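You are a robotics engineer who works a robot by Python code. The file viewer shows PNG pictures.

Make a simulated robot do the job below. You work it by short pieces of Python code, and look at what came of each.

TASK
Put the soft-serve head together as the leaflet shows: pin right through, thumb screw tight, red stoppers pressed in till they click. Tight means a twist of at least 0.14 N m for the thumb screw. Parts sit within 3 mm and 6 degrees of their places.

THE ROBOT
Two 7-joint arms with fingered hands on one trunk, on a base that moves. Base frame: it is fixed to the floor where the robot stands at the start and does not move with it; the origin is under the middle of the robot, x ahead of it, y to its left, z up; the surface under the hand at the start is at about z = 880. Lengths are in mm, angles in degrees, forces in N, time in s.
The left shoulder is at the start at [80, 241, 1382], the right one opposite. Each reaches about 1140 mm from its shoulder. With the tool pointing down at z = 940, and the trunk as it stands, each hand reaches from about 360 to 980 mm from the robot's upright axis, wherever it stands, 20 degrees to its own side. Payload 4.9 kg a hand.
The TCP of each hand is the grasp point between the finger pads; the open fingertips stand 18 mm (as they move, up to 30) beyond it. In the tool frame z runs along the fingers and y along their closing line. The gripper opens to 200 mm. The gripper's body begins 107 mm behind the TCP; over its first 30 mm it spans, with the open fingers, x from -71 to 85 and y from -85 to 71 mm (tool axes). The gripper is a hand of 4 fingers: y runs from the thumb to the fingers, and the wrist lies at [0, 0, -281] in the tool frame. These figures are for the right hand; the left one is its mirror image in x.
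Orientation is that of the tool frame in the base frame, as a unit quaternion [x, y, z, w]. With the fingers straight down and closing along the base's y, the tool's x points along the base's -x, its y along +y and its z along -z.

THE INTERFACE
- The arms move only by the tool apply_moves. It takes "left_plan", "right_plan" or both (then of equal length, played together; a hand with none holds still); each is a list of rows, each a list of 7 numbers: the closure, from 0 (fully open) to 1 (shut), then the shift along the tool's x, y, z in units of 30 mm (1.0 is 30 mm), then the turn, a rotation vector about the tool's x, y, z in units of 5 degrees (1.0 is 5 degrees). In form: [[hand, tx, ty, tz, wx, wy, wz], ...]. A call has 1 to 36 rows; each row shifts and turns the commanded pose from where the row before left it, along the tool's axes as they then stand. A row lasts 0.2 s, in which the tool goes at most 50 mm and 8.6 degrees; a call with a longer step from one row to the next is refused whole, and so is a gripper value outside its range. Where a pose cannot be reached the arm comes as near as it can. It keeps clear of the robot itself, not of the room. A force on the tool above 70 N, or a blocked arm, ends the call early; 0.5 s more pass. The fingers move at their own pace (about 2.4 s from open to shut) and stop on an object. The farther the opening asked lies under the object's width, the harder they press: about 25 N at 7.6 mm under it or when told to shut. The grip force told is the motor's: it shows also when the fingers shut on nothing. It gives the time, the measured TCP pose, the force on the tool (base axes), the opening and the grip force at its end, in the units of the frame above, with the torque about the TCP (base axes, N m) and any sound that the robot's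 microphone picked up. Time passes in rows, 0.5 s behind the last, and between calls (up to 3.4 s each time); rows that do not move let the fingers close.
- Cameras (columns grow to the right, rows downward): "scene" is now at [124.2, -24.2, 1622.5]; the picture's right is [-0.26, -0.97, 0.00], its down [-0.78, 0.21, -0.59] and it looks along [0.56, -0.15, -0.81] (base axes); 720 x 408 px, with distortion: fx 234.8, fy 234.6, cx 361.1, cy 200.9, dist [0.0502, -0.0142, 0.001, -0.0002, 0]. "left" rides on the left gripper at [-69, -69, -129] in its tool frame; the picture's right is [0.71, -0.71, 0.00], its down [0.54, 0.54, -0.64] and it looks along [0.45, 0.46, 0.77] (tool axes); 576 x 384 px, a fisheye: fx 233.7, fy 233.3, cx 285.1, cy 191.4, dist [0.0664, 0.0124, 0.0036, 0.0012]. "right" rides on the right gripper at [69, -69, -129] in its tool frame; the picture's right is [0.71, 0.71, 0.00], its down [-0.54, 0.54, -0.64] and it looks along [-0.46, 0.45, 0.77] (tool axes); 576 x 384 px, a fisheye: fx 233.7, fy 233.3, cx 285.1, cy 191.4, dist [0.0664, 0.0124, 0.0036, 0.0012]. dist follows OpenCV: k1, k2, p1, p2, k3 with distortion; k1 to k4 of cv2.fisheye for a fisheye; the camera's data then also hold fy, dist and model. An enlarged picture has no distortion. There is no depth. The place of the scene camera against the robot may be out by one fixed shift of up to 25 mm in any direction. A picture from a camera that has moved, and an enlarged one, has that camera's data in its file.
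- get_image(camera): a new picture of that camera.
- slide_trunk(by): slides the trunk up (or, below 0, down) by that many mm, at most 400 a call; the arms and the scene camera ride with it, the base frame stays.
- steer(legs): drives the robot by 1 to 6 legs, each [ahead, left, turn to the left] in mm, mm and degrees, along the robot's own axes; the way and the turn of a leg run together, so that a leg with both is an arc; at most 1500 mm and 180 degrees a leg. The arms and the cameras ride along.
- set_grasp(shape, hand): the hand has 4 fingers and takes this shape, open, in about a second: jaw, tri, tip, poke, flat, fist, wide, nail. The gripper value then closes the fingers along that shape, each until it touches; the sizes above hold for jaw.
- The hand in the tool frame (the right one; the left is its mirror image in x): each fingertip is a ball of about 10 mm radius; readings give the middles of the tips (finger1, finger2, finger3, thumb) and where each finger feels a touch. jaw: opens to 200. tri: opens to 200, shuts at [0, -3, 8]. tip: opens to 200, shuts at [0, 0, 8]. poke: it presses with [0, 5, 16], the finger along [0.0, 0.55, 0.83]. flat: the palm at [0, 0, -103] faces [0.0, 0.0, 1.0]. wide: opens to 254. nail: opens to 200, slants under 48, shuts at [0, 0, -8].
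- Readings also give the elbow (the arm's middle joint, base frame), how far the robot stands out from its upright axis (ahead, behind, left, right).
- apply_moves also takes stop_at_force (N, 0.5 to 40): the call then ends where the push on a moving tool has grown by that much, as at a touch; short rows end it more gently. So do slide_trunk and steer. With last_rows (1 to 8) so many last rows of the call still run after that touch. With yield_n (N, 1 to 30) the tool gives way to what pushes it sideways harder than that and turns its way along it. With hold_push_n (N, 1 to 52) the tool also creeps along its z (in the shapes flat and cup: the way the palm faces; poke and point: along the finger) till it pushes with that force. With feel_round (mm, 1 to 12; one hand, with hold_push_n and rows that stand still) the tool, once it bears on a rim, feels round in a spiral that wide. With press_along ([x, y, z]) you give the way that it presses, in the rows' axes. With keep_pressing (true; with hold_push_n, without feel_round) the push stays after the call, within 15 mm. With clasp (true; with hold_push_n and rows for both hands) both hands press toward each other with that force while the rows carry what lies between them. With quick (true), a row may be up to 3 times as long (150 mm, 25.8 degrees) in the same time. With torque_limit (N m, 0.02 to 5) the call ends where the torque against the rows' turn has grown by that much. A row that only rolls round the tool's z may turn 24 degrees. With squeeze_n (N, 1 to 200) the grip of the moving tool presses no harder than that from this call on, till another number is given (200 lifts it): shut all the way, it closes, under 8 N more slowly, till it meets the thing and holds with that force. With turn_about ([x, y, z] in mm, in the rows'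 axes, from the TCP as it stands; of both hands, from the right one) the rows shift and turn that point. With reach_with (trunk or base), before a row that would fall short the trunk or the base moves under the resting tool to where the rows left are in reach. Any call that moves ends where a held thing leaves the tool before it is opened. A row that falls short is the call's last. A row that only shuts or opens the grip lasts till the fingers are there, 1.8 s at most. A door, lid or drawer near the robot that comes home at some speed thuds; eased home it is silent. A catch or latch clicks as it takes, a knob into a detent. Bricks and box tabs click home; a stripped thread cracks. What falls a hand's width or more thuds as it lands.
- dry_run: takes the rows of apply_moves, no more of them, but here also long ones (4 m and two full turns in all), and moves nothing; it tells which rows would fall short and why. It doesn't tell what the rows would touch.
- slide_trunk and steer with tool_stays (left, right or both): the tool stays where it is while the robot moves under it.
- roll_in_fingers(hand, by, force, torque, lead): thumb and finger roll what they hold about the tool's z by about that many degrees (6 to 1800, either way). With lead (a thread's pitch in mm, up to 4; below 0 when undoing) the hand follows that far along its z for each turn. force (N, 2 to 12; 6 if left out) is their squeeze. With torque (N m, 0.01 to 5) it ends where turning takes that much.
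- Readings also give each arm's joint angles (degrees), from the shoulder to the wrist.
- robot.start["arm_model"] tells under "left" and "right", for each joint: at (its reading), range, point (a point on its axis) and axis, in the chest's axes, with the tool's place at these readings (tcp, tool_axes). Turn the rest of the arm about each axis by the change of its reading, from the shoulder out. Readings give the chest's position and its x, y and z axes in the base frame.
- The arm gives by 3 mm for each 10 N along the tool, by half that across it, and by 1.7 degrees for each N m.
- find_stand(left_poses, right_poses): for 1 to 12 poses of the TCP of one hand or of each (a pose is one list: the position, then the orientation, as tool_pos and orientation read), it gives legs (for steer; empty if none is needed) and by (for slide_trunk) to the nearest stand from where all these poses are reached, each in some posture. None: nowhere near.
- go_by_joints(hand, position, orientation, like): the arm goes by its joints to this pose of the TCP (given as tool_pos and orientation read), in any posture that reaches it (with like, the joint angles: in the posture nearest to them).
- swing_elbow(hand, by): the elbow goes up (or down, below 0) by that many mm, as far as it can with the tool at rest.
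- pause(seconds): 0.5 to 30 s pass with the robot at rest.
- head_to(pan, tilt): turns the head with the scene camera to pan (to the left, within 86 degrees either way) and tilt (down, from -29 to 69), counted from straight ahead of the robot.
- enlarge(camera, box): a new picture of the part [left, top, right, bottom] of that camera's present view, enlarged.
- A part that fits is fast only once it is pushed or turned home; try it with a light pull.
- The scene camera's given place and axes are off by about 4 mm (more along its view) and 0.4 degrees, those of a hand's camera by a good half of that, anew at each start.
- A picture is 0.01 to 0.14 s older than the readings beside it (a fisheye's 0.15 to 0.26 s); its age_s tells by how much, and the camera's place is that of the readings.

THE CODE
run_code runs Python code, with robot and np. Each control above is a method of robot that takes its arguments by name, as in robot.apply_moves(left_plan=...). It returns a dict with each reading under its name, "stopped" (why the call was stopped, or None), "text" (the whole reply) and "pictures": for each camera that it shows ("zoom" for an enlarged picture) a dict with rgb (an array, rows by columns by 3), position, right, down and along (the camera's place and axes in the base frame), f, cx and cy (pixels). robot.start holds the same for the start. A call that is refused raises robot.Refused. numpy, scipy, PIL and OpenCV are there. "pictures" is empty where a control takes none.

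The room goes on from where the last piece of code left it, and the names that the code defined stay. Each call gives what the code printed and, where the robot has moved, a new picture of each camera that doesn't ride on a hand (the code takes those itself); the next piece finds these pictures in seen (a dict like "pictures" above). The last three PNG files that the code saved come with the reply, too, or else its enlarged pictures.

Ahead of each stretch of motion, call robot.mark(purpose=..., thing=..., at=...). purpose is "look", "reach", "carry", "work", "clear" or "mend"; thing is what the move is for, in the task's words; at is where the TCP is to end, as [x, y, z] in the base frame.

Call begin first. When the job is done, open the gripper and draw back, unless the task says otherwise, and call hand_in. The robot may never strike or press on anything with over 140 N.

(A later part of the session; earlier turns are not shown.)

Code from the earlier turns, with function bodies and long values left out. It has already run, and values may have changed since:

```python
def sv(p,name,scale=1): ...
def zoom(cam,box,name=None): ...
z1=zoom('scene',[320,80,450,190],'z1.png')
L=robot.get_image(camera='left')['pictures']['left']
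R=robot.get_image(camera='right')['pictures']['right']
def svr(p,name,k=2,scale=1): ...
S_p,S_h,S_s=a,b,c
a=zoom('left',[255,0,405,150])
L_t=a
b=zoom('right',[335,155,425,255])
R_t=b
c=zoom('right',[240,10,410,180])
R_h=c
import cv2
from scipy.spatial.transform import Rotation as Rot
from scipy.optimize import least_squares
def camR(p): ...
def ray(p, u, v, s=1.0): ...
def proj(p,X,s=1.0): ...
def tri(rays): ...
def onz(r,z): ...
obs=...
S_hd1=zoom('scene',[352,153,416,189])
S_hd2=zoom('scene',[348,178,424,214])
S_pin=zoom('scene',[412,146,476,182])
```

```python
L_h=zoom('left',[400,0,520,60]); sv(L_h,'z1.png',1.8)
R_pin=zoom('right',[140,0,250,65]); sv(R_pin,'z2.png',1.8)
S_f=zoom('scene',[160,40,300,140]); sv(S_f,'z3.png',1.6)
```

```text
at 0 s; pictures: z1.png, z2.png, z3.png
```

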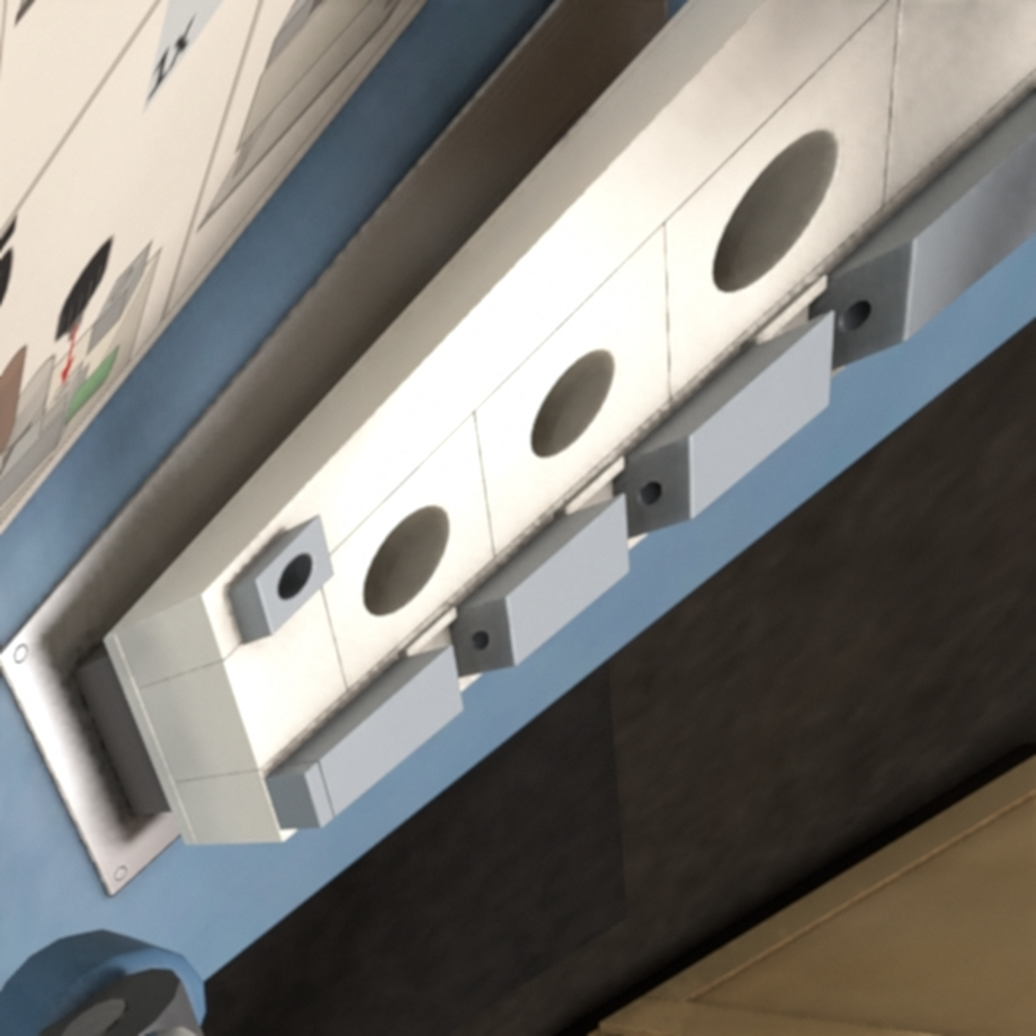

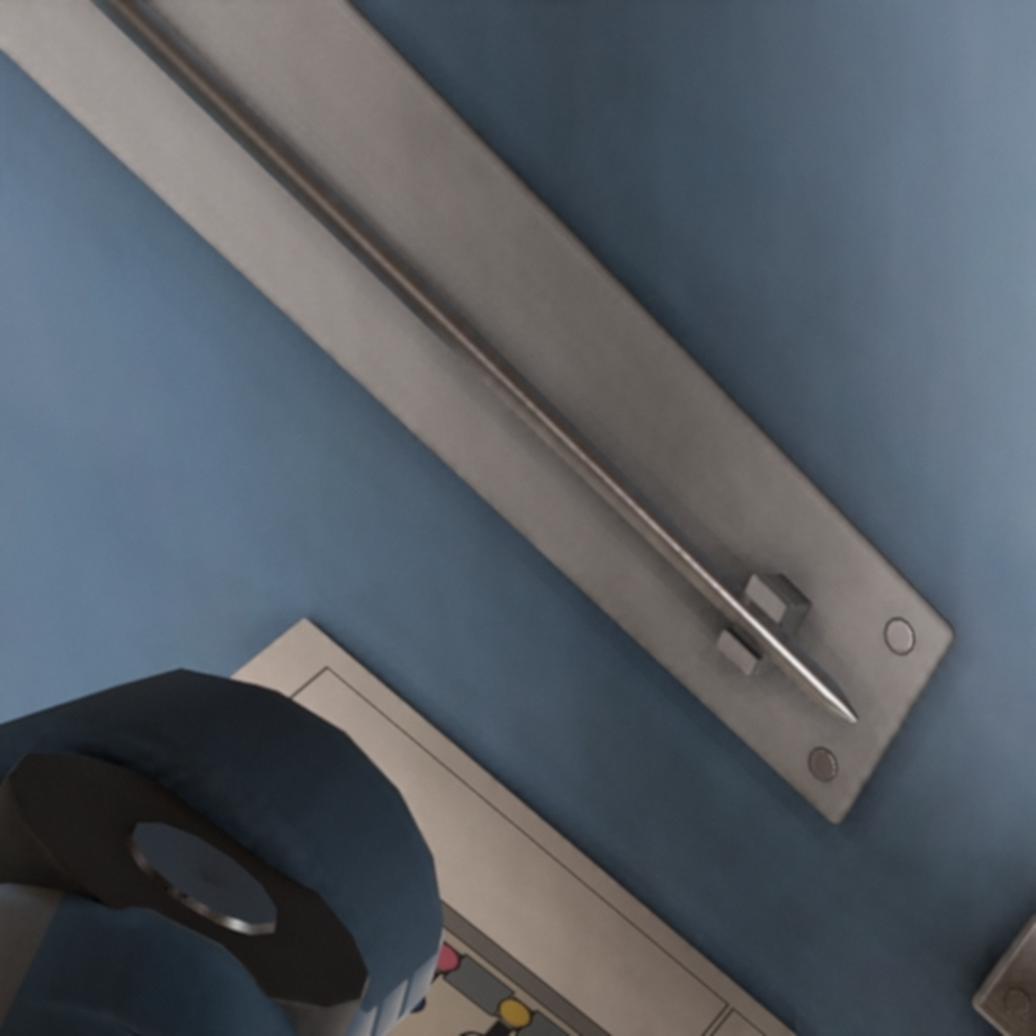

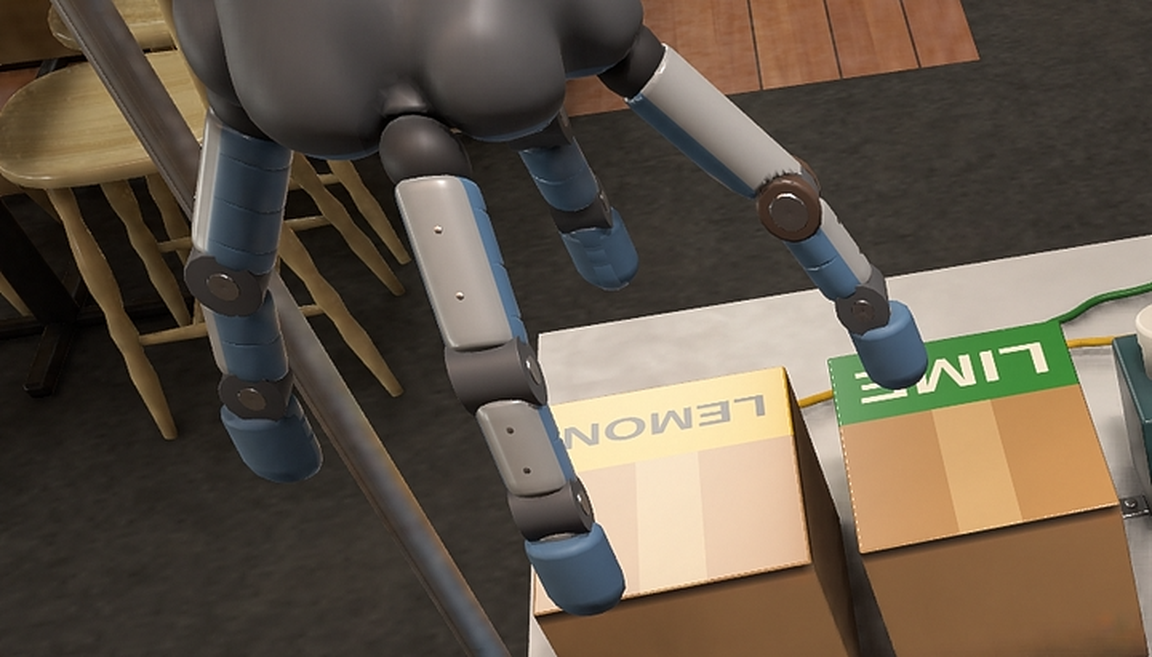

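```python
for p in [S_p,S_h,S_s,S_hd1,S_hd2,S_pin,S_f]: p['cam']='scene'
for p in [L_t,L_h]: p['cam']='left'
for p in [R_t,R_h,R_pin]: p['cam']='right'
OBS={k:list(v) for k,v in obs.items()}
def add(p,s,**kw):
    for k,(u,v) in kw.items(): OBS.setdefault(k,[]).append((p,u,v,s))
add(S_hd1,1.6,bL_bl=(89,209),bL_br=(190,189),bL_fr=(221,260),bL_fl=(118,282),bL=(154,235),bR=(982,43),
 boreL=(400,364),boreM=(629,308),boreR=(853,254),
 l1_bl=(168,452),l1_br=(415,392),l1_fr=(461,489),l1_fl=(209,552),
 l2_bl=(496,373),l2_br=(655,335),l2_fr=(703,431),l2_fl=(541,471),
 l3_bl=(733,316),l3_br=(888,278),l3_fr=(942,372),l3_fl=(783,411),l4_bl=(967,259),l4_fl=(1023,352),
 h2=(516,460),h3=(752,403),h4=(985,346),ln1=(247,306),ln2=(474,252),ln3=(698,199),ln4=(919,146))
add(R_h,1.8,boreR=(372,596),boreM=(486,714),boreL=(586,818),bR=(177,603),bL=(588,985),sb=(378,340),
 sb_fr=(378,272),sb_fl=(431,338),sb_bl=(377,402),sb_br=(324,342),
 l4_fr=(376,234),l4_fl=(525,418),l4_bl=(443,507),l3_fr=(568,474),l3_fl=(647,572),l3_bl=(565,649),l3_br=(485,560),
 l2_fr=(681,617),l2_fl=(751,703),l2_bl=(671,770),l2_br=(603,692),l1_fr=(780,742),l1_fl=(870,850),l1_bl=(790,904),l1_br=(704,805),
 ln4=(251,602),ln3=(371,720),ln2=(478,821),ln1=(573,912),ps_fr=(343,147),ps_br=(79,514),ps_fl=(763,679))
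add(S_hd2,1.6,ps_fl=(207,549),ps_fr=(1069,319),ps_bl=(57,156))
add(S_pin,1.6,sb=(103,346),sb_bl=(42,329),sb_br=(124,309),sb_fr=(160,368),sb_fl=(78,389),l4_fr=(178,417),pp_fl=(202,526),leaf_br=(410,182))
add(L_h,1.8,boreL=(406,560),boreM=(573,403),boreR=(775,210),bL=(295,576),bL_bl=(254,581),bL_br=(319,516),bL_fr=(332,574),bL_fl=(271,634),
 l1_bl=(305,769),l1_br=(452,645),l1_fr=(462,711),l1_fl=(320,827),l2_bl=(505,598),l2_br=(625,494),l2_fr=(628,572),l2_fl=(515,665),
 l3_bl=(690,436),l3_br=(833,311),l3_fr=(830,404),l3_fl=(691,518),l4_bl=(914,241),l4_fl=(905,341),
 h2=(481,639),h3=(651,492),h4=(854,315),ln2=(475,411),ln3=(665,222),ps_bl=(21,653),ps_fl=(121,873))
add(R_pin,1.8,pp_fl=(900,636),leaf_br=(306,618))
add(R_t,1.8,bL=(198,165))
CAL={c:np.zeros(6) for c in ['scene','left','right']}
def corr(p,cal=None):
    # corrected copy of a picture's camera: offsets in camera axes (mm, deg)
    c=(cal or CAL)[p['cam']]; Rm=camR(p)
    R2=Rot.from_rotvec(np.radians(c[3:])).as_matrix()@Rm
    q=dict(p); q['position']=np.array(p['position'],float)+Rm.T@c[:3]; q['right'],q['down'],q['along']=R2
    return q
def BA(extra=None,verbose=True):
    global CAL,PT
    keys=[k for k in OBS if len(OBS[k])>=2]
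    X0=[tri([ray(corr(o[0]),*o[1:]) for o in OBS[k]])[0] for k in keys]
    cams=['scene','left','right']
    sig={'scene':np.array([14,14,14,.4,.4,.4]),'left':np.array([1.5,1.5,2,.2,.2,.2]),'right':np.array([1.5,1.5,2,.2,.2,.2])}
    def res(x):
        cal={c:x[6*i:6*i+6] for i,c in enumerate(cams)}
        P=dict(zip(keys,x[18:].reshape(-1,3)))
        r=[cal[c]/sig[c] for c in cams]
        cache={}
        for k in keys:
            for p,u,v,s in OBS[k]:
                if id(p) not in cache:
                    q=corr(p,cal); cache[id(p)]=(q['position'],np.array([q['right'],q['down'],q['along']]))
                o,Rm=cache[id(p)]; c=Rm@(P[k]-o)
                r.append(np.array([((p['cx']+p['f']*c[0]/c[2]+.5)*s-.5-u),((p['cy']+p['f']*c[1]/c[2]+.5)*s-.5-v)])/1.5)
        if extra: r.append(np.array(extra(P)))
        return np.concatenate(r)
    x0=np.concatenate([CAL[c] for c in cams]+X0)
    s=least_squares(res,x0,loss='soft_l1',x_scale='jac')
    CAL={c:s.x[6*i:6*i+6] for i,c in enumerate(cams)}
    PT=dict(zip(keys,s.x[18:].reshape(-1,3)))
    print(CAL,'rms',np.sqrt(np.mean(s.fun**2)))
    if verbose:
        for k in keys: print(k,PT[k],[round(float(np.linalg.norm(proj(corr(p),PT[k],sc)[0]-[u,v])),1) for p,u,v,sc in OBS[k]])
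def lev(P):
    r=[]
    for g in [['scrFR','scrFL','ps_fr','ps_fl','ps_bl','pp_fl'],['boreL','boreM','boreR','ln1','ln2','ln3','ln4'],[k for k in P if k[:2] in('l1','l2','l3','l4') and k[2]=='_'],['blue','gmid','gright'],['brown','yellow','pink']]:
        z=np.array([P[k][2] for k in g]); r+=list((z-z.mean())/0.7)
    return r
BA(lev)
```

```text
{'scene': array([-7.14,  9.31, -1.74,  0.11,  0.3 , -0.35]), 'left': array([-0.29, -1.19,  0.22, -0.08, -0.16,  0.03]), 'right': array([ 0.56,  0.24, -1.82,  0.01, -0.16, -0.07])} rms 0.4958690404143061
blue [746.38 163.05 977.77] [1.0, 0.4, 0.4]
gmid [749.79  82.85 977.81] [1.1, 0.4, 0.8]
gright [753.03   2.3  978.12] [1.3, 0.4, 0.9]
pink [652.44  -2.33 973.82] [1.5, 2.2, 2.2]
scrFR [790.92 -37.17 882.79] [1.1, 1.0, 0.2]
scrFL [781.26 206.33 882.91] [0.7, 0.4]
brown [645.93 159.23 973.91] [0.2, 0.1]
yellow [648.99  78.33 973.79] [0.8, 0.4]
st1 [556.24 155.75 914.07] [0.2, 0.1]
st2 [560.07  74.99 912.44] [2.6, 0.9]
screw [562.54  -5.9  913.6 ] [0.5, 0.3]
bL_bl [ 696.79 -152.44 1014.27] [1.5, 1.7]
bL_br [ 697.2  -173.4  1013.85] [0.7, 0.7]
bL_fr [ 677.54 -174.31 1013.19] [0.5, 0.6]
bL_fl [ 676.89 -153.4  1013.73] [0.5, 0.5]
bL [ 687.15 -163.44 1013.94] [0.8, 0.5, 0.7, 0.4]
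bR [ 694.33 -340.31 1013.36] [0.4, 0.5]
boreL [ 655.5  -205.11  997.74] [1.3, 0.5, 2.3]
boreM [ 657.48 -253.4   997.78] [1.1, 0.7, 1.1]
boreR [ 659.59 -301.61  997.75] [1.6, 1.1, 2.3]
l1_bl [ 625.28 -149.65 1021.33] [1.1, 2.5, 1.8]
l1_br [ 626.62 -198.11 1021.93] [0.7, 0.7, 0.2]
l1_fr [ 601.83 -199.28 1021.39] [0.6, 1.1, 3.4]
l1_fl [ 599.5  -150.25 1021.59] [0.7, 1.6, 0.6]
l2_bl [ 627.41 -214.15 1021.74] [1.0, 0.6, 0.8]
l2_br [ 628.52 -246.33 1021.92] [0.6, 1.2, 0.3]
l2_fr [ 603.52 -247.41 1021.26] [0.4, 1.8, 1.8]
l2_fl [ 602.18 -215.14 1021.54] [1.0, 0.1, 1.0]
l3_bl [ 629.35 -262.49 1021.72] [0.4, 0.3, 0.4]
l3_br [ 630.74 -294.37 1021.7 ] [0.8, 1.2, 0.7]
l3_fr [ 605.31 -295.62 1021.8 ] [1.2, 1.7, 1.1]
l3_fl [ 604.09 -263.44 1021.58] [0.6, 0.2, 0.5]
l4_bl [ 630.94 -310.75 1021.75] [1.3, 0.3, 0.6]
l4_fl [ 605.81 -311.91 1021.67] [1.8, 1.1, 0.6]
h2 [ 614.92 -214.89 1010.38] [0.6, 0.6]
h3 [ 616.78 -263.03 1010.12] [0.3, 0.3]
h4 [ 618.76 -311.36 1009.53] [2.3, 1.3]
ln1 [ 677.85 -179.96  998.17] [0.5, 0.7]
ln2 [ 680.18 -228.22  997.92] [0.7, 1.2, 1.0]
ln3 [ 682.24 -276.3   997.89] [0.8, 1.0, 0.7]
ln4 [ 683.51 -324.39  998.65] [1.3, 1.6]
sb [ 620.09 -348.12 1032.62] [0.2, 0.2]
sb_fr [ 612.51 -356.65 1031.85] [0.3, 0.3]
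sb_fl [ 611.97 -340.08 1031.34] [0.9, 0.9]
sb_bl [ 627.83 -339.47 1031.78] [1.5, 1.3]
sb_br [ 628.41 -355.98 1032.23] [0.5, 0.6]
l4_fr [ 608.35 -360.75 1021.63] [0.5, 0.6]
ps_fr [ 595.96 -372.45  882.09] [0.9, 0.9]
ps_fl [ 586.09 -139.18  882.67] [2.3, 0.9, 1.0]
ps_bl [ 718.78 -133.77  882.37] [1.1, 1.3]
pp_fl [ 689.23 -432.24  883.04] [0.7, 0.5]
leaf_br [ 780.5  -527.85  881.95] [0.1, 0.0]
at 0 s; pictures: none, as the robot has not moved
```

```python
def yawfit(ks):
    A=np.array([PT[k][:2] for k in ks]); A=A-A.mean(0); d=np.linalg.svd(A)[2][0]; d=d*np.sign(d[1]); return np.degrees(np.arctan2(-d[0],d[1]))
print(yawfit(['boreL','boreM','boreR']),yawfit(['l1_fr','l2_fl','l2_fr','l3_fl','l3_fr','l4_fl','l4_fr']),yawfit(['l1_bl','l1_br','l2_bl','l2_br','l3_bl','l3_br','l4_bl']),yawfit(['ps_fr','ps_fl']),yawfit(['scrFR','scrFL']),yawfit(['blue','gmid','gright']))
YAW=2.35
def setframe():
    global O,RH
    O=np.array([*PT['boreM'][:2],0.]); RH=Rot.from_euler('z',YAW,degrees=True).as_matrix()
setframe()
def H(X): return (np.array(X,float)-O)@RH   # base->head frame
def B(x): return np.array(x,float)@RH.T+O
for k in PT: print(k,H(PT[k]),end='; ')
print()
def hz(p,s,u,v,z): return H(onz(ray(corr(p),u,v,s),z))
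def hpl(p,s,u,v,ax,val):
    o,d=ray(corr(p),u,v,s); o=H(o); d=d@RH
    return o+d*(val-o[ax])/d[ax]
print('bore L',hz(S_hd1,1.6,331,364,997.8),hz(S_hd1,1.6,470,366,997.8))
print('bore M',hz(S_hd1,1.6,573,306,997.8),hz(S_hd1,1.6,686,310,997.8))
print('bore R',hz(S_hd1,1.6,786,251,997.8),hz(S_hd1,1.6,922,259,997.8))
print('boss hole',hz(S_hd1,1.6,126,235,1013.8),hz(S_hd1,1.6,183,235,1013.8))
print('screw hole',hz(S_pin,1.6,82,346,1032),hz(S_pin,1.6,125,346,1032))
print('lug bottoms',hpl(S_hd1,1.6,536,550,0,-54.4),hpl(S_hd1,1.6,693,511,0,-54.4),hpl(S_hd1,1.6,774,490,0,-54.4),hpl(S_hd1,1.6,456,571,0,-54.4))
print('pin hole', hpl(S_hd1,1.6,514,442,1,40.2),hpl(S_hd1,1.6,518,479,1,40.2))
print('front edge',hz(S_hd2,1.6,246,229,995),hz(S_pin,1.6,168,528,995))
print('piston tops',hz(S_p,1.6,62,316,977.9),hz(S_p,1.6,170,304,977.9),hz(S_p,1.6,457,222,977.9),hz(S_p,1.6,586,212,977.9),hz(S_p,1.6,853,129,977.9),hz(S_p,1.6,980,123,977.9))
print('handle',hz(S_h,1.6,482,166,971),hz(S_h,1.6,584,155,971))
print('stopper',hz(S_s,1.6,516,294,912),hz(S_s,1.6,613,286,912),'screw',hz(S_s,1.6,914,180,913.6),hz(S_s,1.6,1048,176,913.6))
a=zoom('scene',[280,162,326,194]); a['cam']='scene'; sv(a,'z1.png',1.6); S_p2=a
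b=zoom('right',[340,180,400,240]); b['cam']='right'; sv(b,'z2.png',1.8); R_t2=b
c=zoom('right',[365,155,415,205]); c['cam']='right'; sv(c,'z3.png',1.8); R_t3=c
```

```text
2.427593756995866 2.2863890469677113 2.1327532109334775 2.42361427285963 2.271957221242689 2.367874230099274
blue [105.9  412.45 977.77]; gmid [106.02 332.18 977.81]; gright [105.95 251.57 978.12]; pink [  5.26 251.06 973.82]; scrFR [142.19 210.57 882.79]; scrFL [142.52 454.27 882.91]; brown [  5.37 412.75 973.91]; yellow [  5.11 331.8  973.79]; st1 [-84.39 412.95 914.07]; st2 [-83.87 332.1  912.44]; screw [-84.72 251.18 913.6 ]; bL_bl [  43.41   99.26 1014.27]; bL_br [  42.96   78.3  1013.85]; bL_fr [  23.28   78.2  1013.19]; bL_fl [  23.49   99.11 1013.73]; bL [  33.33   88.67 1013.94]; bR [  33.25  -88.35 1013.36]; boreL [ -0.    48.33 997.74]; boreM [  0.     0.   997.78]; boreR [  0.13 -48.26 997.75]; l1_bl [ -27.92  104.98 1021.33]; l1_br [ -28.57   56.51 1021.93]; l1_fr [ -53.39   56.36 1021.39]; l1_fl [ -53.7   105.44 1021.59]; l2_bl [ -28.44   40.45 1021.74]; l2_br [ -28.65    8.25 1021.92]; l2_fr [ -53.67    8.19 1021.26]; l2_fl [ -53.69   40.49 1021.54]; l3_bl [ -28.48   -7.93 1021.72]; l3_br [ -28.4   -39.84 1021.7 ]; l3_fr [ -53.86  -40.05 1021.8 ]; l3_fl [ -53.76   -7.85 1021.58]; l4_bl [ -28.88  -56.21 1021.75]; l4_fl [ -54.03  -56.34 1021.67]; h2 [ -40.95   40.22 1010.38]; h3 [ -41.06   -7.96 1010.12]; h4 [ -41.07  -56.32 1009.53]; ln1 [ 23.36  72.54 998.17]; ln2 [ 23.71  24.23 997.92]; ln3 [ 23.8  -23.9  997.89]; ln4 [ 23.09 -72.   998.65]; sb [ -41.25  -93.11 1032.62]; sb_fr [ -49.17 -101.32 1031.85]; sb_fl [ -49.03  -84.74 1031.34]; sb_bl [ -33.16  -84.79 1031.78]; sb_br [ -33.25 -101.3  1032.23]; l4_fr [ -53.49 -105.25 1021.63]; ps_fr [ -66.35 -116.43  882.09]; ps_fl [-66.65 117.04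 882.67]; ps_bl [ 66.15 117.01 882.37]; pp_fl [  24.39 -180.    883.04]; leaf_br [ 111.65 -279.26  881.95]; 
bore L [  3.94  61.53 997.8 ] [ -4.99  35.66 997.8 ]
bore M [  3.83  10.65 997.8 ] [ -4.11 -10.34 997.8 ]
bore R [  4.74 -35.44 997.8 ] [ -5.71 -60.54 997.8 ]
boss hole [  34.98   93.98 1013.8 ] [  31.52   83.3  1013.8 ]
screw hole [ -39.54  -89.75 1032.  ] [ -42.03  -97.45 1032.  ]
lug bottoms [-54.4   40.36 999.3 ] [-54.4    8.33 999.15] [-54.4   -8.33 999.34] [-54.4   56.49 999.04]
pin hole [ -39.41   40.2  1013.95] [ -42.8    40.2  1007.02]
front edge [-58.44 104.88 995.  ] [ -58.23 -106.59  995.  ]
piston tops [107.49 422.69 977.9 ] [104.1  401.98 977.9 ] [108.55 344.81 977.9 ] [103.25 319.64 977.9 ] [109.31 264.19 977.9 ] [102.94 239.08 977.9 ]
handle [  7.17 341.36 971.  ] [  3.84 322.48 971.  ]
stopper [-81.83 341.04 912.  ] [-85.74 323.17 912.  ] screw [-81.22 263.64 913.6 ] [-88.25 238.81 913.6 ]
at 0 s; pictures: z1.png, z2.png, z3.png
```

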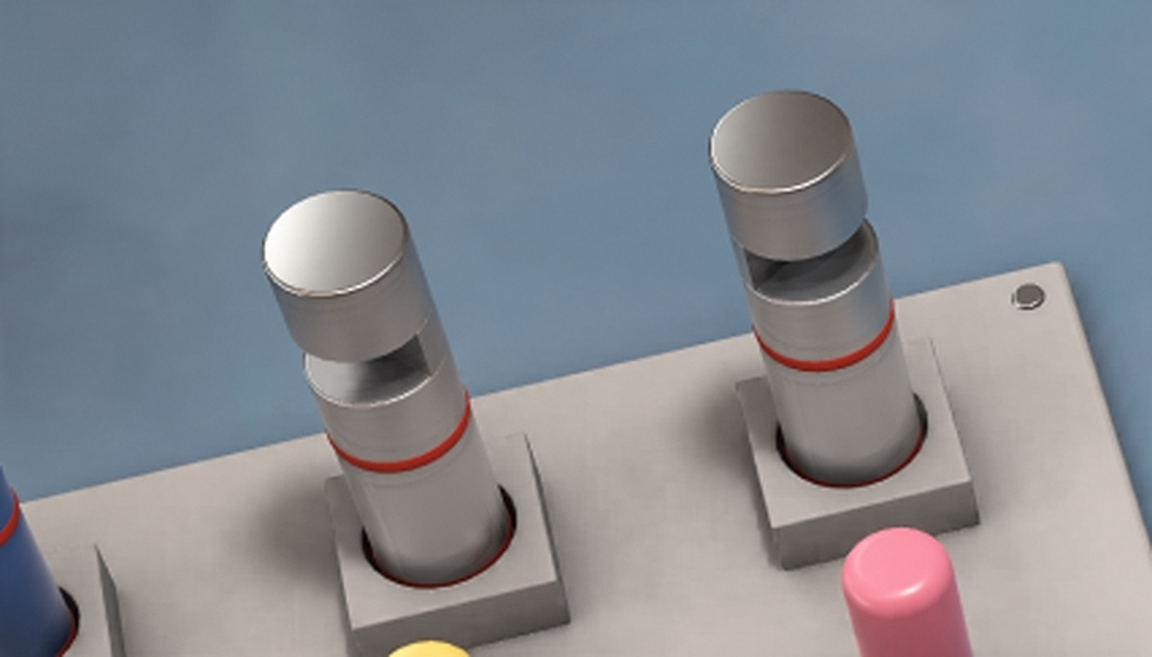

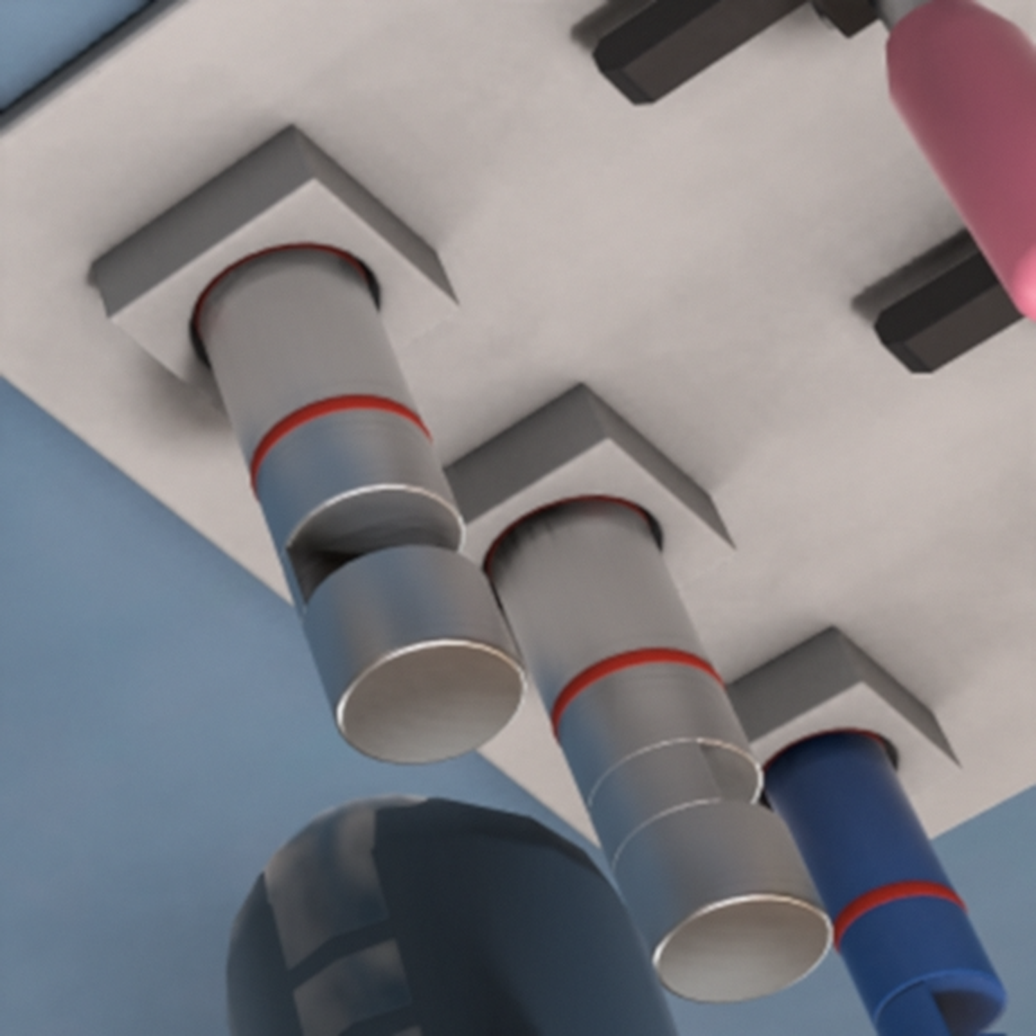

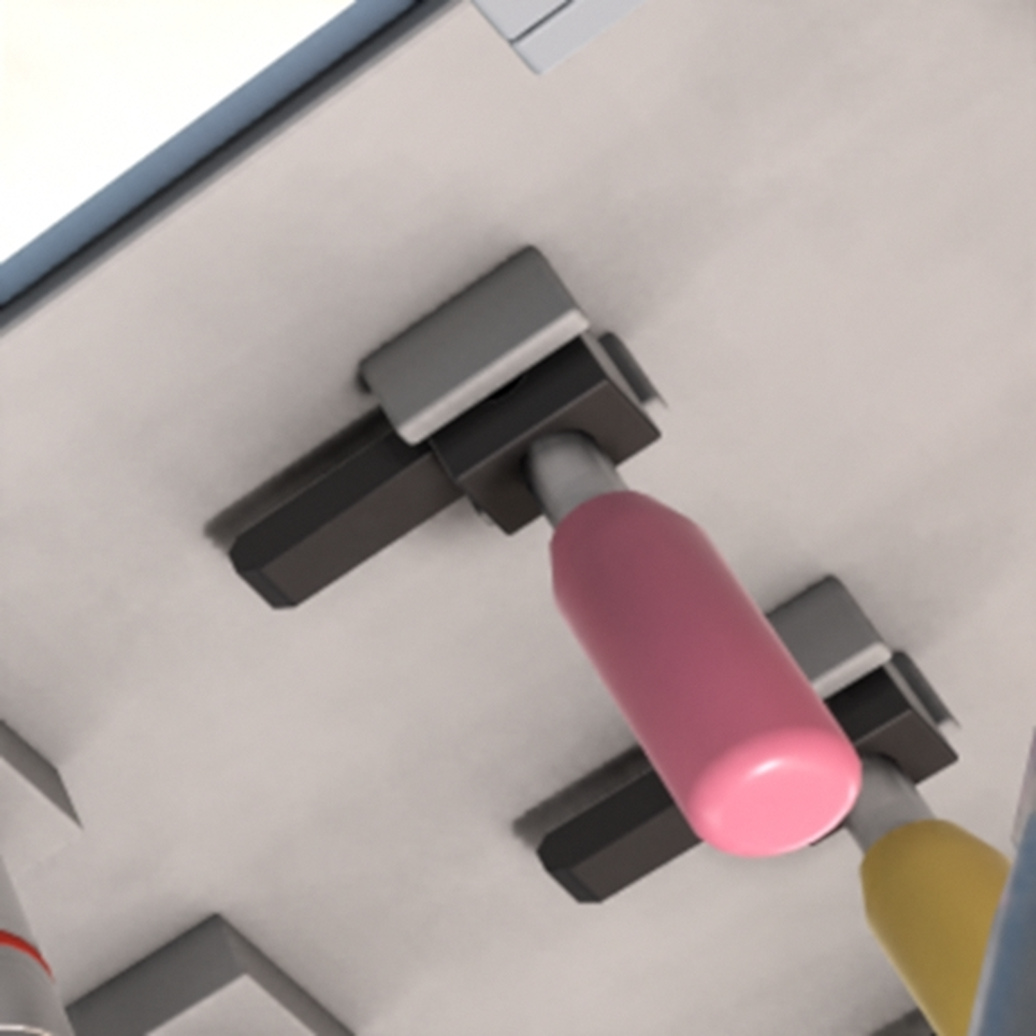

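```python
def hcyl(p,s,u,v,c,r):
    o,d=ray(corr(p),u,v,s); o=H(o); d=d@RH
    oo=o[:2]-np.array(c[:2]); a=d[:2]@d[:2]; b=2*oo@d[:2]; cc=oo@oo-r*r
    D=b*b-4*a*cc
    t=(-b-np.sqrt(max(D,0)))/(2*a); X=o+t*d
    return 'ang %.1f z %.1f %s'%(np.degrees(np.arctan2(X[1]-c[1],X[0]-c[0]))%360,X[2],'' if D>0 else 'miss')
cg=H(PT['gright']);cm=H(PT['gmid']);cb=H(PT['blue'])
print('gright S',hcyl(S_p2,1.6,749,286,cg,12.9),'R',hcyl(R_t2,1.8,289,549,cg,12.9))
print(' floor front',hcyl(S_p2,1.6,810,305,cg,12.9),'ceil',hcyl(S_p2,1.6,805,261,cg,12.9),'ring',hcyl(S_p2,1.6,825,366,cg,12.9), 'R floor',hcyl(R_t2,1.8,385,487,cg,12.9),hcyl(R_t2,1.8,405,546,cg,12.9))
print('gmid S',hcyl(S_p2,1.6,432,377,cm,12.9),hcyl(S_p2,1.6,417,333,cm,12.9),'R',hcyl(R_t2,1.8,700,741,cm,12.9),hcyl(R_t2,1.8,720,800,cm,12.9))
print('blue S',hcyl(S_p,1.6,209,400,cb,10.5),hcyl(S_p,1.6,192,366,cb,10.5),'R',hcyl(R_t2,1.8,933,992,cb,10.5))
print('holder top',hpl(S_p2,1.6,777,529,0,106-20),hz(S_p2,1.6,777,529,896),hz(S_p2,1.6,972,485,896),hz(S_p2,1.6,784,570,882.5),hz(S_p2,1.6,979,523,882.5))
def t2(*a): 
    X,e=tri([ray(corr(p),u,v,s) for p,s,u,v in a]); return H(X),e
print('holder fr',t2((S_p2,1.6,972,485),(R_t2,1.8,315,179)),'fl',t2((S_p2,1.6,777,529),(R_t2,1.8,458,303)))
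print('pink hub front right top',t2((S_h,1.6,1043,288),(R_t3,1.8,604,378)),'front left',t2((S_h,1.6,976,300),(R_t3,1.8,661,435)))
print('hub back',hz(R_t3,1.8,459,481,905),hz(R_t3,1.8,511,534,905))
print('tongue tip',t2((L_t,1.8,610,373),(R_t3,1.8,245,574)),t2((L_t,1.8,590,396),(R_t3,1.8,280,607)))
print('cheek top',t2((S_h,1.6,1076,314),(R_t3,1.8,582,312)))
print('brown tongue',t2((L_t,1.8,296,719),(S_h,1.6,224,322)))
b=zoom('right',[372,212,412,252]); b['cam']='right'; sv(b,'z2.png',1.8); R_t4=b
b=zoom('left',[262,5,362,105]); b['cam']='left'; sv(b,'z1.png',1.8); L_t2=b
b=zoom('left',[290,45,390,145]); b['cam']='left'; sv(b,'z3.png',1.8); L_t3=b
```

```text
gright S ang 112.4 z 948.0  R ang 306.8 z 949.9 
 floor front ang 171.0 z 947.7  ceil ang 175.7 z 959.5  ring ang 170.7 z 930.5  R floor ang 228.2 z 948.9  ang 229.9 z 960.6 
gmid S ang 225.8 z 947.9  ang 226.3 z 959.9  R ang 222.7 z 948.6  ang 226.9 z 960.2 
blue S ang 248.1 z 950.9  ang 246.9 z 961.8  R ang 254.7 z 951.1 
holder top [ 86.   270.11 896.54] [ 86.46 270.11 896.  ] [ 85.67 232.04 896.  ] [ 87.41 270.92 882.5 ] [ 87.28 232.23 882.5 ]
holder fr (array([ 86.24, 232.34, 896.36]), [0.73, 0.73]) fl (array([ 86.43, 270.2 , 896.34]), [0.21, 0.21])
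pink hub front right top (array([ -5.34, 244.73, 906.48]), [0.52, 0.52]) front left (array([ -5.32, 258.1 , 907.24]), [0.1, 0.1])
hub back [ 16.31 247.54 905.  ] [ 16.27 260.32 905.  ]
tongue tip (array([ 45.45, 247.8 , 896.71]), [0.1, 0.1]) (array([ 45.29, 256.54, 896.49]), [0.05, 0.05])
cheek top (array([ -8.25, 239.65, 899.33]), [0.83, 0.83])
brown tongue (array([ 45.02, 407.17, 896.28]), [0.01, 0.01])
at 0 s; pictures: z2.png, z1.png, z3.png
```

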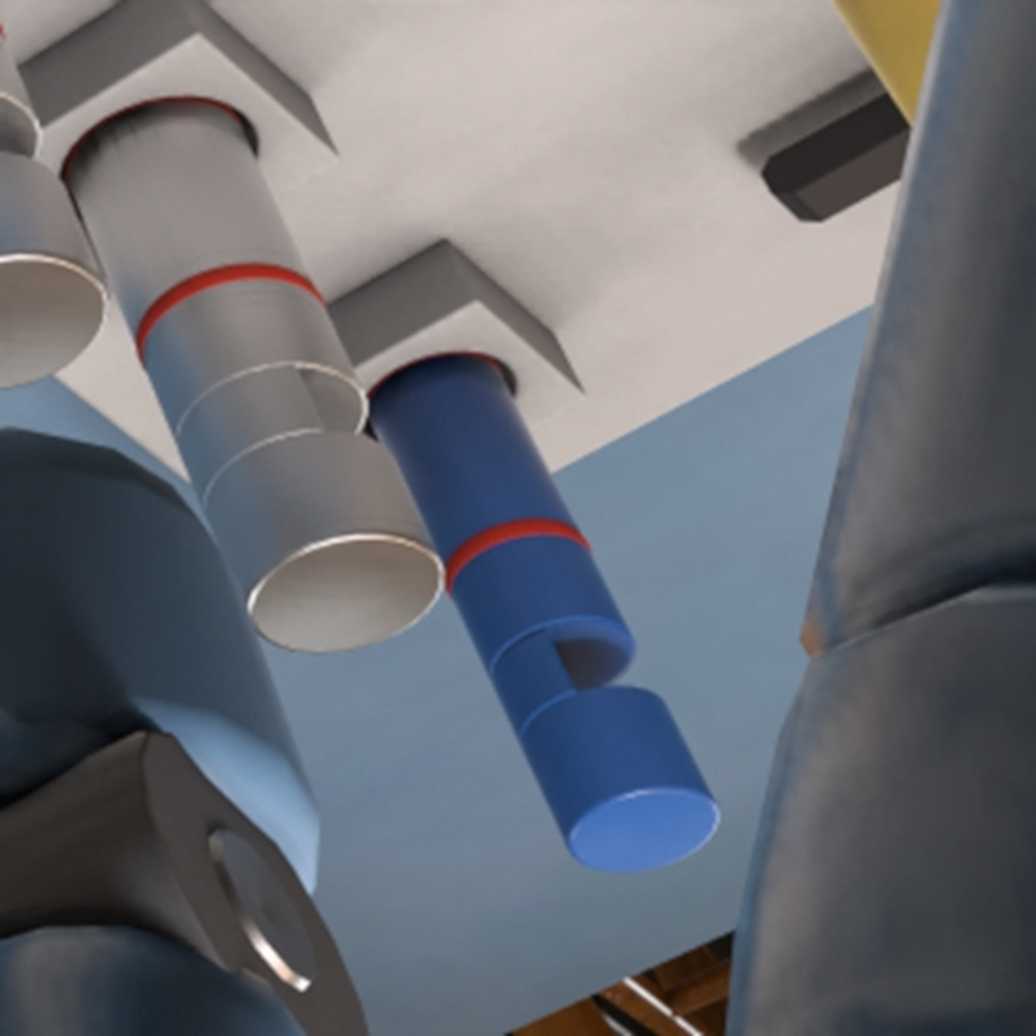

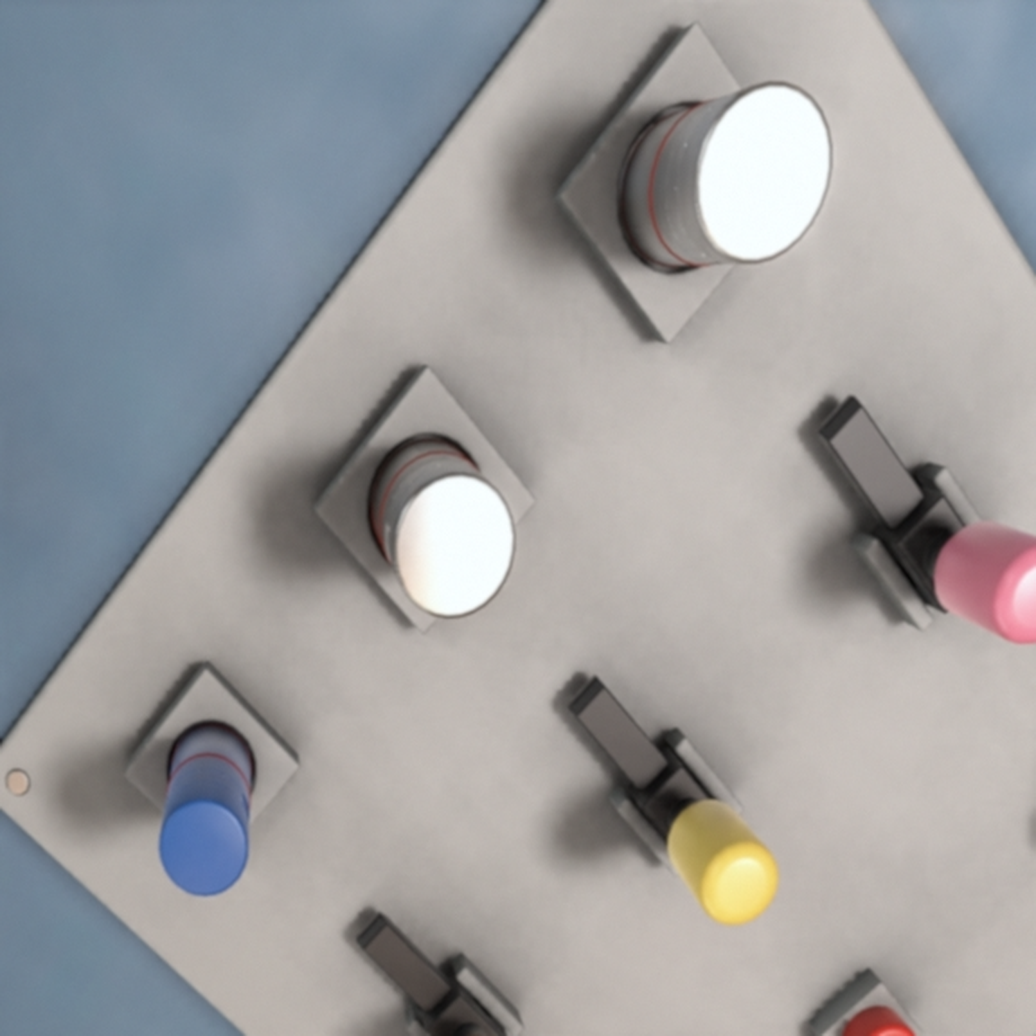

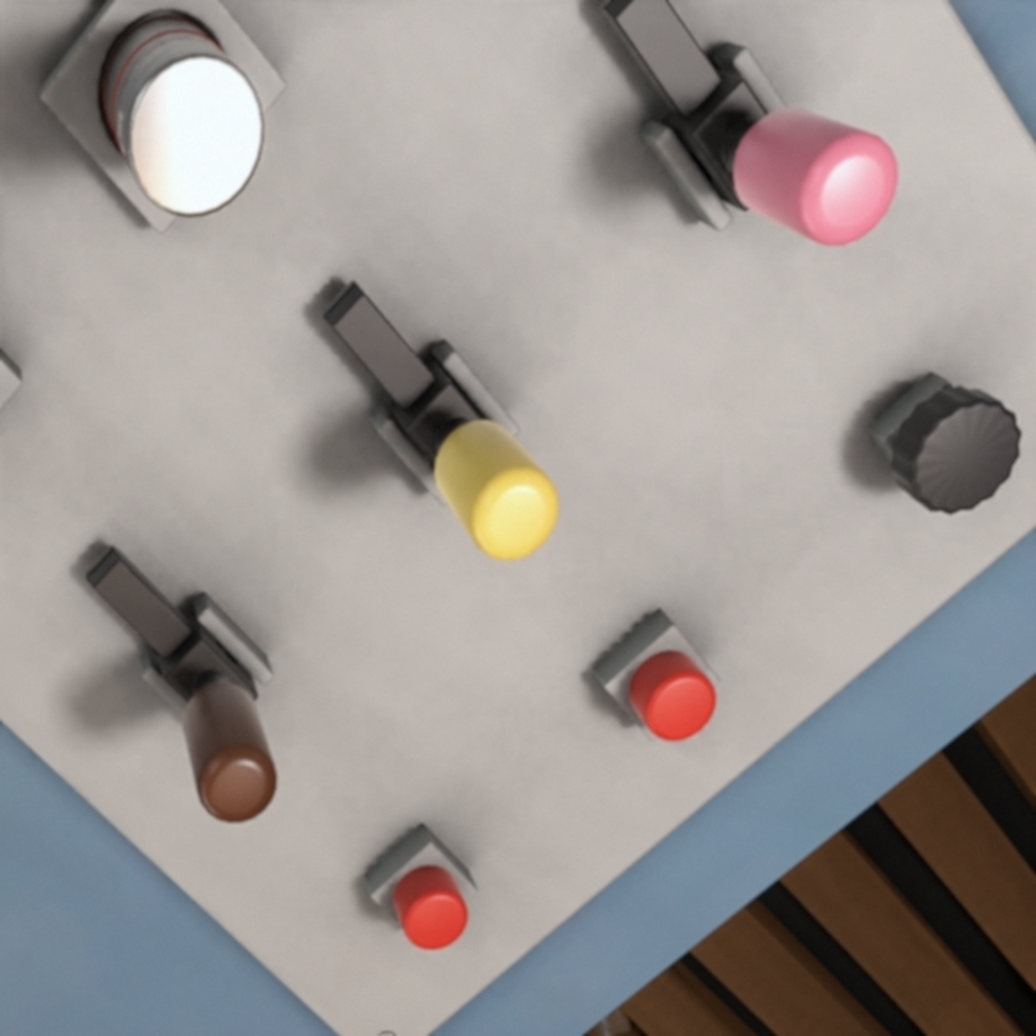

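```python
from scipy.spatial.transform import Slerp
ST=dict(robot.start)
R0=Rot.from_quat([0,1,0,0])
def down(psi): return Rot.from_euler('z',psi,degrees=True)*R0
def pose(h): return np.array(ST[h+'_tool_pos'],float),Rot.from_quat(ST[h+'_orientation'])
def clo(gap): return float(np.clip(1-gap/200,0,1))
GR={'left':0.0,'right':0.0}
def dense(p0,r0,g0,wps,blend):
    # wps: (pos, rot or None, closure or None); corners rounded
    P=[np.array(p0,float)];Rr=[r0];G=[g0]
    for w in wps:
        P.append(np.array(w[0],float));Rr.append(w[1] if w[1] is not None else Rr[-1]);G.append(w[2] if w[2] is not None else G[-1])
    L=[max(np.linalg.norm(P[i+1]-P[i]),np.degrees((Rr[i].inv()*Rr[i+1]).magnitude())*5.6,1e-3) for i in range(len(P)-1)]
    s=np.concatenate([[0],np.cumsum(L)]); P=np.array(P)
    t=np.linspace(0,s[-1],1500)
    lin=lambda tt,A: np.stack([np.interp(tt,s,A[:,k]) for k in range(A.shape[1])],1)
    X=lin(t,P)
    for i in range(1,len(P)-1):
        bl=blend[i-1] if hasattr(blend,'__len__') else blend
        b=min(bl,L[i-1]*(0.95 if i==1 else .5),L[i]*(0.95 if i==len(P)-2 else .5))
        if b<=0: continue
        m=(t>s[i]-b)&(t<s[i]+b); q=((t[m]-s[i]+b)/(2*b))[:,None]
        a=lin([s[i]-b],P)[0]; c=lin([s[i]+b],P)[0]
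        X[m]=(1-q)**2*a+2*q*(1-q)*P[i]+q*q*c
    Q=Slerp(s,Rot.concatenate(Rr))(np.clip(t,0,s[-1]))
    g=np.array([G[min(np.searchsorted(s,x,side='left'),len(G)-1)] if x>0 else G[1] for x in t])
    return X,Q,g
def plan(h,wps,vmax=44,acc=12,blend=40,n=None,start=None,vend=3):
    p0,r0=start or pose(h)
    X,Q,g=dense(p0,r0,GR[h],wps,blend)
    ds=np.maximum(np.linalg.norm(np.diff(X,axis=0),axis=1),np.degrees((Q[:-1].inv()*Q[1:]).magnitude())*5.6)+1e-9
    S=np.concatenate([[0],np.cumsum(ds)]); Sm=(S[1:]+S[:-1])/2
    v=np.minimum(vmax,np.minimum(np.sqrt(9+2*acc*Sm),np.sqrt(vend**2+2*acc*(S[-1]-Sm))))
    T=np.concatenate([[0],np.cumsum(ds/v)]); N=n or max(1,int(np.ceil(T[-1])))
    tt=np.linspace(0,T[-1],N+1); fi=np.interp(tt,T,np.arange(len(T)))
    Xs=np.stack([np.interp(fi,np.arange(len(T)),X[:,k]) for k in range(3)],1)
    Qs=Slerp(np.arange(len(T)),Q)(fi)
    rows=[]
    for i in range(N):
        d=Qs[i].inv().apply(Xs[i+1]-Xs[i])/30; w=np.degrees((Qs[i].inv()*Qs[i+1]).as_rotvec())/5
        rows.append([float(g[int(round(fi[i+1]))]),*map(float,d),*map(float,w)])
    return rows
def still(h,n,g=None): return [[GR[h] if g is None else g,0,0,0,0,0,0] for _ in range(n)]
def upd(r,hs=('left','right'),show=True):
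    ST.update({k:v for k,v in r.items() if k not in('pictures',)})
    for k in list(ST):
        if k not in r and k not in ('pictures','arm_model'): ST.pop(k)
    if show:
        print('t',r.get('clock'),'stopped:',r['stopped'])
        for h in hs:
            p,q=pose(h); e=(q*R0.inv()).as_euler('ZYX',degrees=True)
            print(h,'H',H(p),'ypr',e,'F',r[h+'_force'],'T',r[h+'_torque'],'gap',r[h+'_finger_gap'],'grip',r[h+'_grip_force'])
        std=['clock','trunk travel','robot x','stands out','chest ','head pan']+[h+'_'+k for h in('left','right') for k in('tool_pos','orientation','force:','torque:','finger_gap','grip_force','shape','fingertips','joint angles','elbow')]
        for l in r['text'].split('\n'):
            if not any(l.startswith(s) for s in std): print('  |',l)
    return r
def go(left=None,right=None,**kw):
    a={}
    if left is not None and right is not None:
        n=max(len(left),len(right)); left=left+[[left[-1][0]]+[0]*6]*(n-len(left)); right=right+[[right[-1][0]]+[0]*6]*(n-len(right))
    if left is not None: a['left_plan']=left
    if right is not None: a['right_plan']=right
    r=robot.apply_moves(**a,**kw)
    if left is not None: GR['left']=left[-1][0]
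    if right is not None: GR['right']=right[-1][0]
    return upd(r,[h for h,x in(('left',left),('right',right)) if x is not None])
def mark(purpose,thing,at): robot.mark(purpose=purpose,thing=thing,at=[round(float(x),1) for x in at])
def fishproj(p,X):
    c=camR(p)@(np.array(X,float)-p['position'])
    if p.get('model')=='fisheye':
        r=np.hypot(c[0],c[1]); th=np.arctan2(r,c[2]); k=p['dist']; td=th*(1+k[0]*th**2+k[1]*th**4+k[2]*th**6+k[3]*th**8)
        return np.array([p['cx']+p['f']*td*c[0]/r,p['cy']+p['fy']*td*c[1]/r])
    uv,_=cv2.projectPoints(c.reshape(1,3),np.zeros(3),np.zeros(3),np.array([[p['f'],0,p['cx']],[0,p['fy'],p['cy']],[0,0,1]]),np.array(p['dist']))
    return uv[0,0]
def rawray(p,u,v):
    K=np.array([[p['f'],0,p['cx']],[0,p['fy'],p['cy']],[0,0,1]]); pt=np.array([[[u,v]]],float)
    xy=(cv2.fisheye.undistortPoints(pt,K,np.array(p['dist'])) if p['model']=='fisheye' else cv2.undistortPoints(pt,K,np.array(p['dist'])))[0,0]
    d=camR(p).T@np.array([*xy,1]); return np.array(p['position']),d/np.linalg.norm(d)
S0=robot.start['pictures']['scene']; S0['cam']='scene'; R['cam']='right'; L['cam']='left'
z1['cam']='scene'
print('leaflet top left',*[H(tri([ray(corr(z1),141,69),rawray(corr(R),437/1.6,521/1.6)])[0])])
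print('leaflet bottom left',H(tri([ray(corr(z1),201,366),rawray(corr(R),521/1.6,272/1.6)])[0]))
print('pole foot',onz(rawray(corr(S0),235,167),885))
print('pin', hpl(S_pin,1.6,918,238,0,45),hpl(S_pin,1.6,1025,207,0,45),t2((S_pin,1.6,178,417),(R_pin,1.8,856,720)),t2((S_pin,1.6,287,403),(R_pin,1.8,765,598)))
psiP=YAW-45
lp=plan('left',[(B([106,412.4,1040]),down(psiP-31),clo(70))])
rp=plan('right',[(B([-10,-310,1170]),down(YAW+45),0)])
print(len(lp),len(rp))
n=max(len(lp),len(rp))
lp=plan('left',[(B([106,412.4,1040]),down(psiP-31),clo(70))],n=n); rp=plan('right',[(B([-10,-310,1170]),down(YAW+45),0)],n=n)
print(robot.dry_run(left_plan=lp,right_plan=rp)['text'])
def q(r): return list(map(float,r.as_quat()))
print(robot.find_stand(left_poses=[[*map(float,B(x)),*q(down(ps))] for x,ps in [([106,412,975],psiP-31),([0,0,1130],psiP),([0,-48,1130],psiP),([0,-48,1035],psiP),([-85,412,915],psiP),([33,-88,1035],psiP),([-90,-48,1090],psiP)]])['text'])
```

```text
leaflet top left [ 266.56  140.64 1162.27]
leaflet bottom left [112.93 142.46 879.98]
pole foot [942.72 321.44 885.  ]
pin [  45.   -373.54  896.54] [  45.   -401.77  898.18] (array([  39.49, -176.3 ,  905.27]), [0.14, 0.14]) (array([  34.56, -201.11,  906.59]), [0.2, 0.2])
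13 10
every row is in reach
left fingertips at the last pose, as now bent (base frame): [[777.0, 58.0, 1032.0], [851.0, 194.0, 1032.0], [715.0, 269.0, 1032.0], [640.0, 133.0, 1032.0]]
right fingertips at the last pose, as now bent (base frame): [[584.0, -642.0, 1162.0], [578.0, -488.0, 1161.0], [732.0, -482.0, 1162.0], [739.0, -637.0, 1162.0]]
legs: [[150.0, -75.0, 0.0]]
by: 0.0
at 0 s; pictures: scene
```

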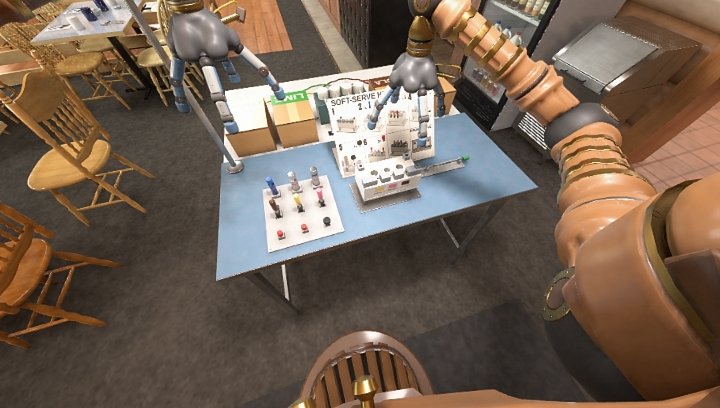

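```python
tests=[('blue pick',[106,412,975],-31),('gmid pick',[106,332,975],-51),('gright pick',[106,251,975],30),('over L',[0,48,1130],0),('over M',[0,0,1130],0),('over R',[0,-48,1130],0),('in R',[0,-48,1035],0),('st1',[-85,412,915],0),('brown',[5,412,965],0),('bossL',[33,88,1035],0),('bossR',[33,-88,1060],0),('handle R',[-41,-48,1080],0),('screw',[-41,-93,1070],0)]
for h in ['left','right']:
    for nm,x,dp in tests:
        r=robot.find_stand(**{h+'_poses':[[*map(float,B(x)),*q(down(psiP+dp))]]})
        print(h,nm,r['text'].replace('\n',' '))
```

```text
left blue pick legs: [] by: 0.0
left gmid pick legs: [] by: -100.0
left gright pick legs: [[75.0, 0.0, 0.0]] by: 0.0
left over L legs: [[0.0, -75.0, 0.0]] by: 0.0
left over M legs: [[75.0, -75.0, 0.0]] by: 0.0
left over R legs: [[75.0, -75.0, 0.0]] by: 0.0
left in R legs: [[75.0, -75.0, 0.0]] by: 0.0
left st1 legs: [] by: 0.0
left brown legs: [] by: 0.0
left bossL legs: [[75.0, 0.0, 0.0]] by: 0.0
left bossR legs: [[150.0, -75.0, 0.0]] by: 0.0
left handle R legs: [[75.0, -75.0, 0.0]] by: 0.0
left screw legs: [[75.0, -75.0, 0.0]] by: 0.0
right blue pick legs: [[75.0, 75.0, 0.0]] by: 0.0
right gmid pick legs: [[75.0, 0.0, 0.0]] by: 0.0
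right gright pick legs: [[75.0, 0.0, 0.0]] by: 0.0
right over L legs: [] by: 0.0
right over M legs: [] by: 0.0
right over R legs: [] by: 0.0
right in R legs: [] by: 0.0
right st1 legs: [] by: 0.0
right brown legs: [[0.0, 75.0, 0.0]] by: 0.0
right bossL legs: [] by: 0.0
right bossR legs: [] by: 0.0
right handle R legs: [] by: 0.0
right screw legs: [] by: 0.0
at 0 s; pictures: scene
```

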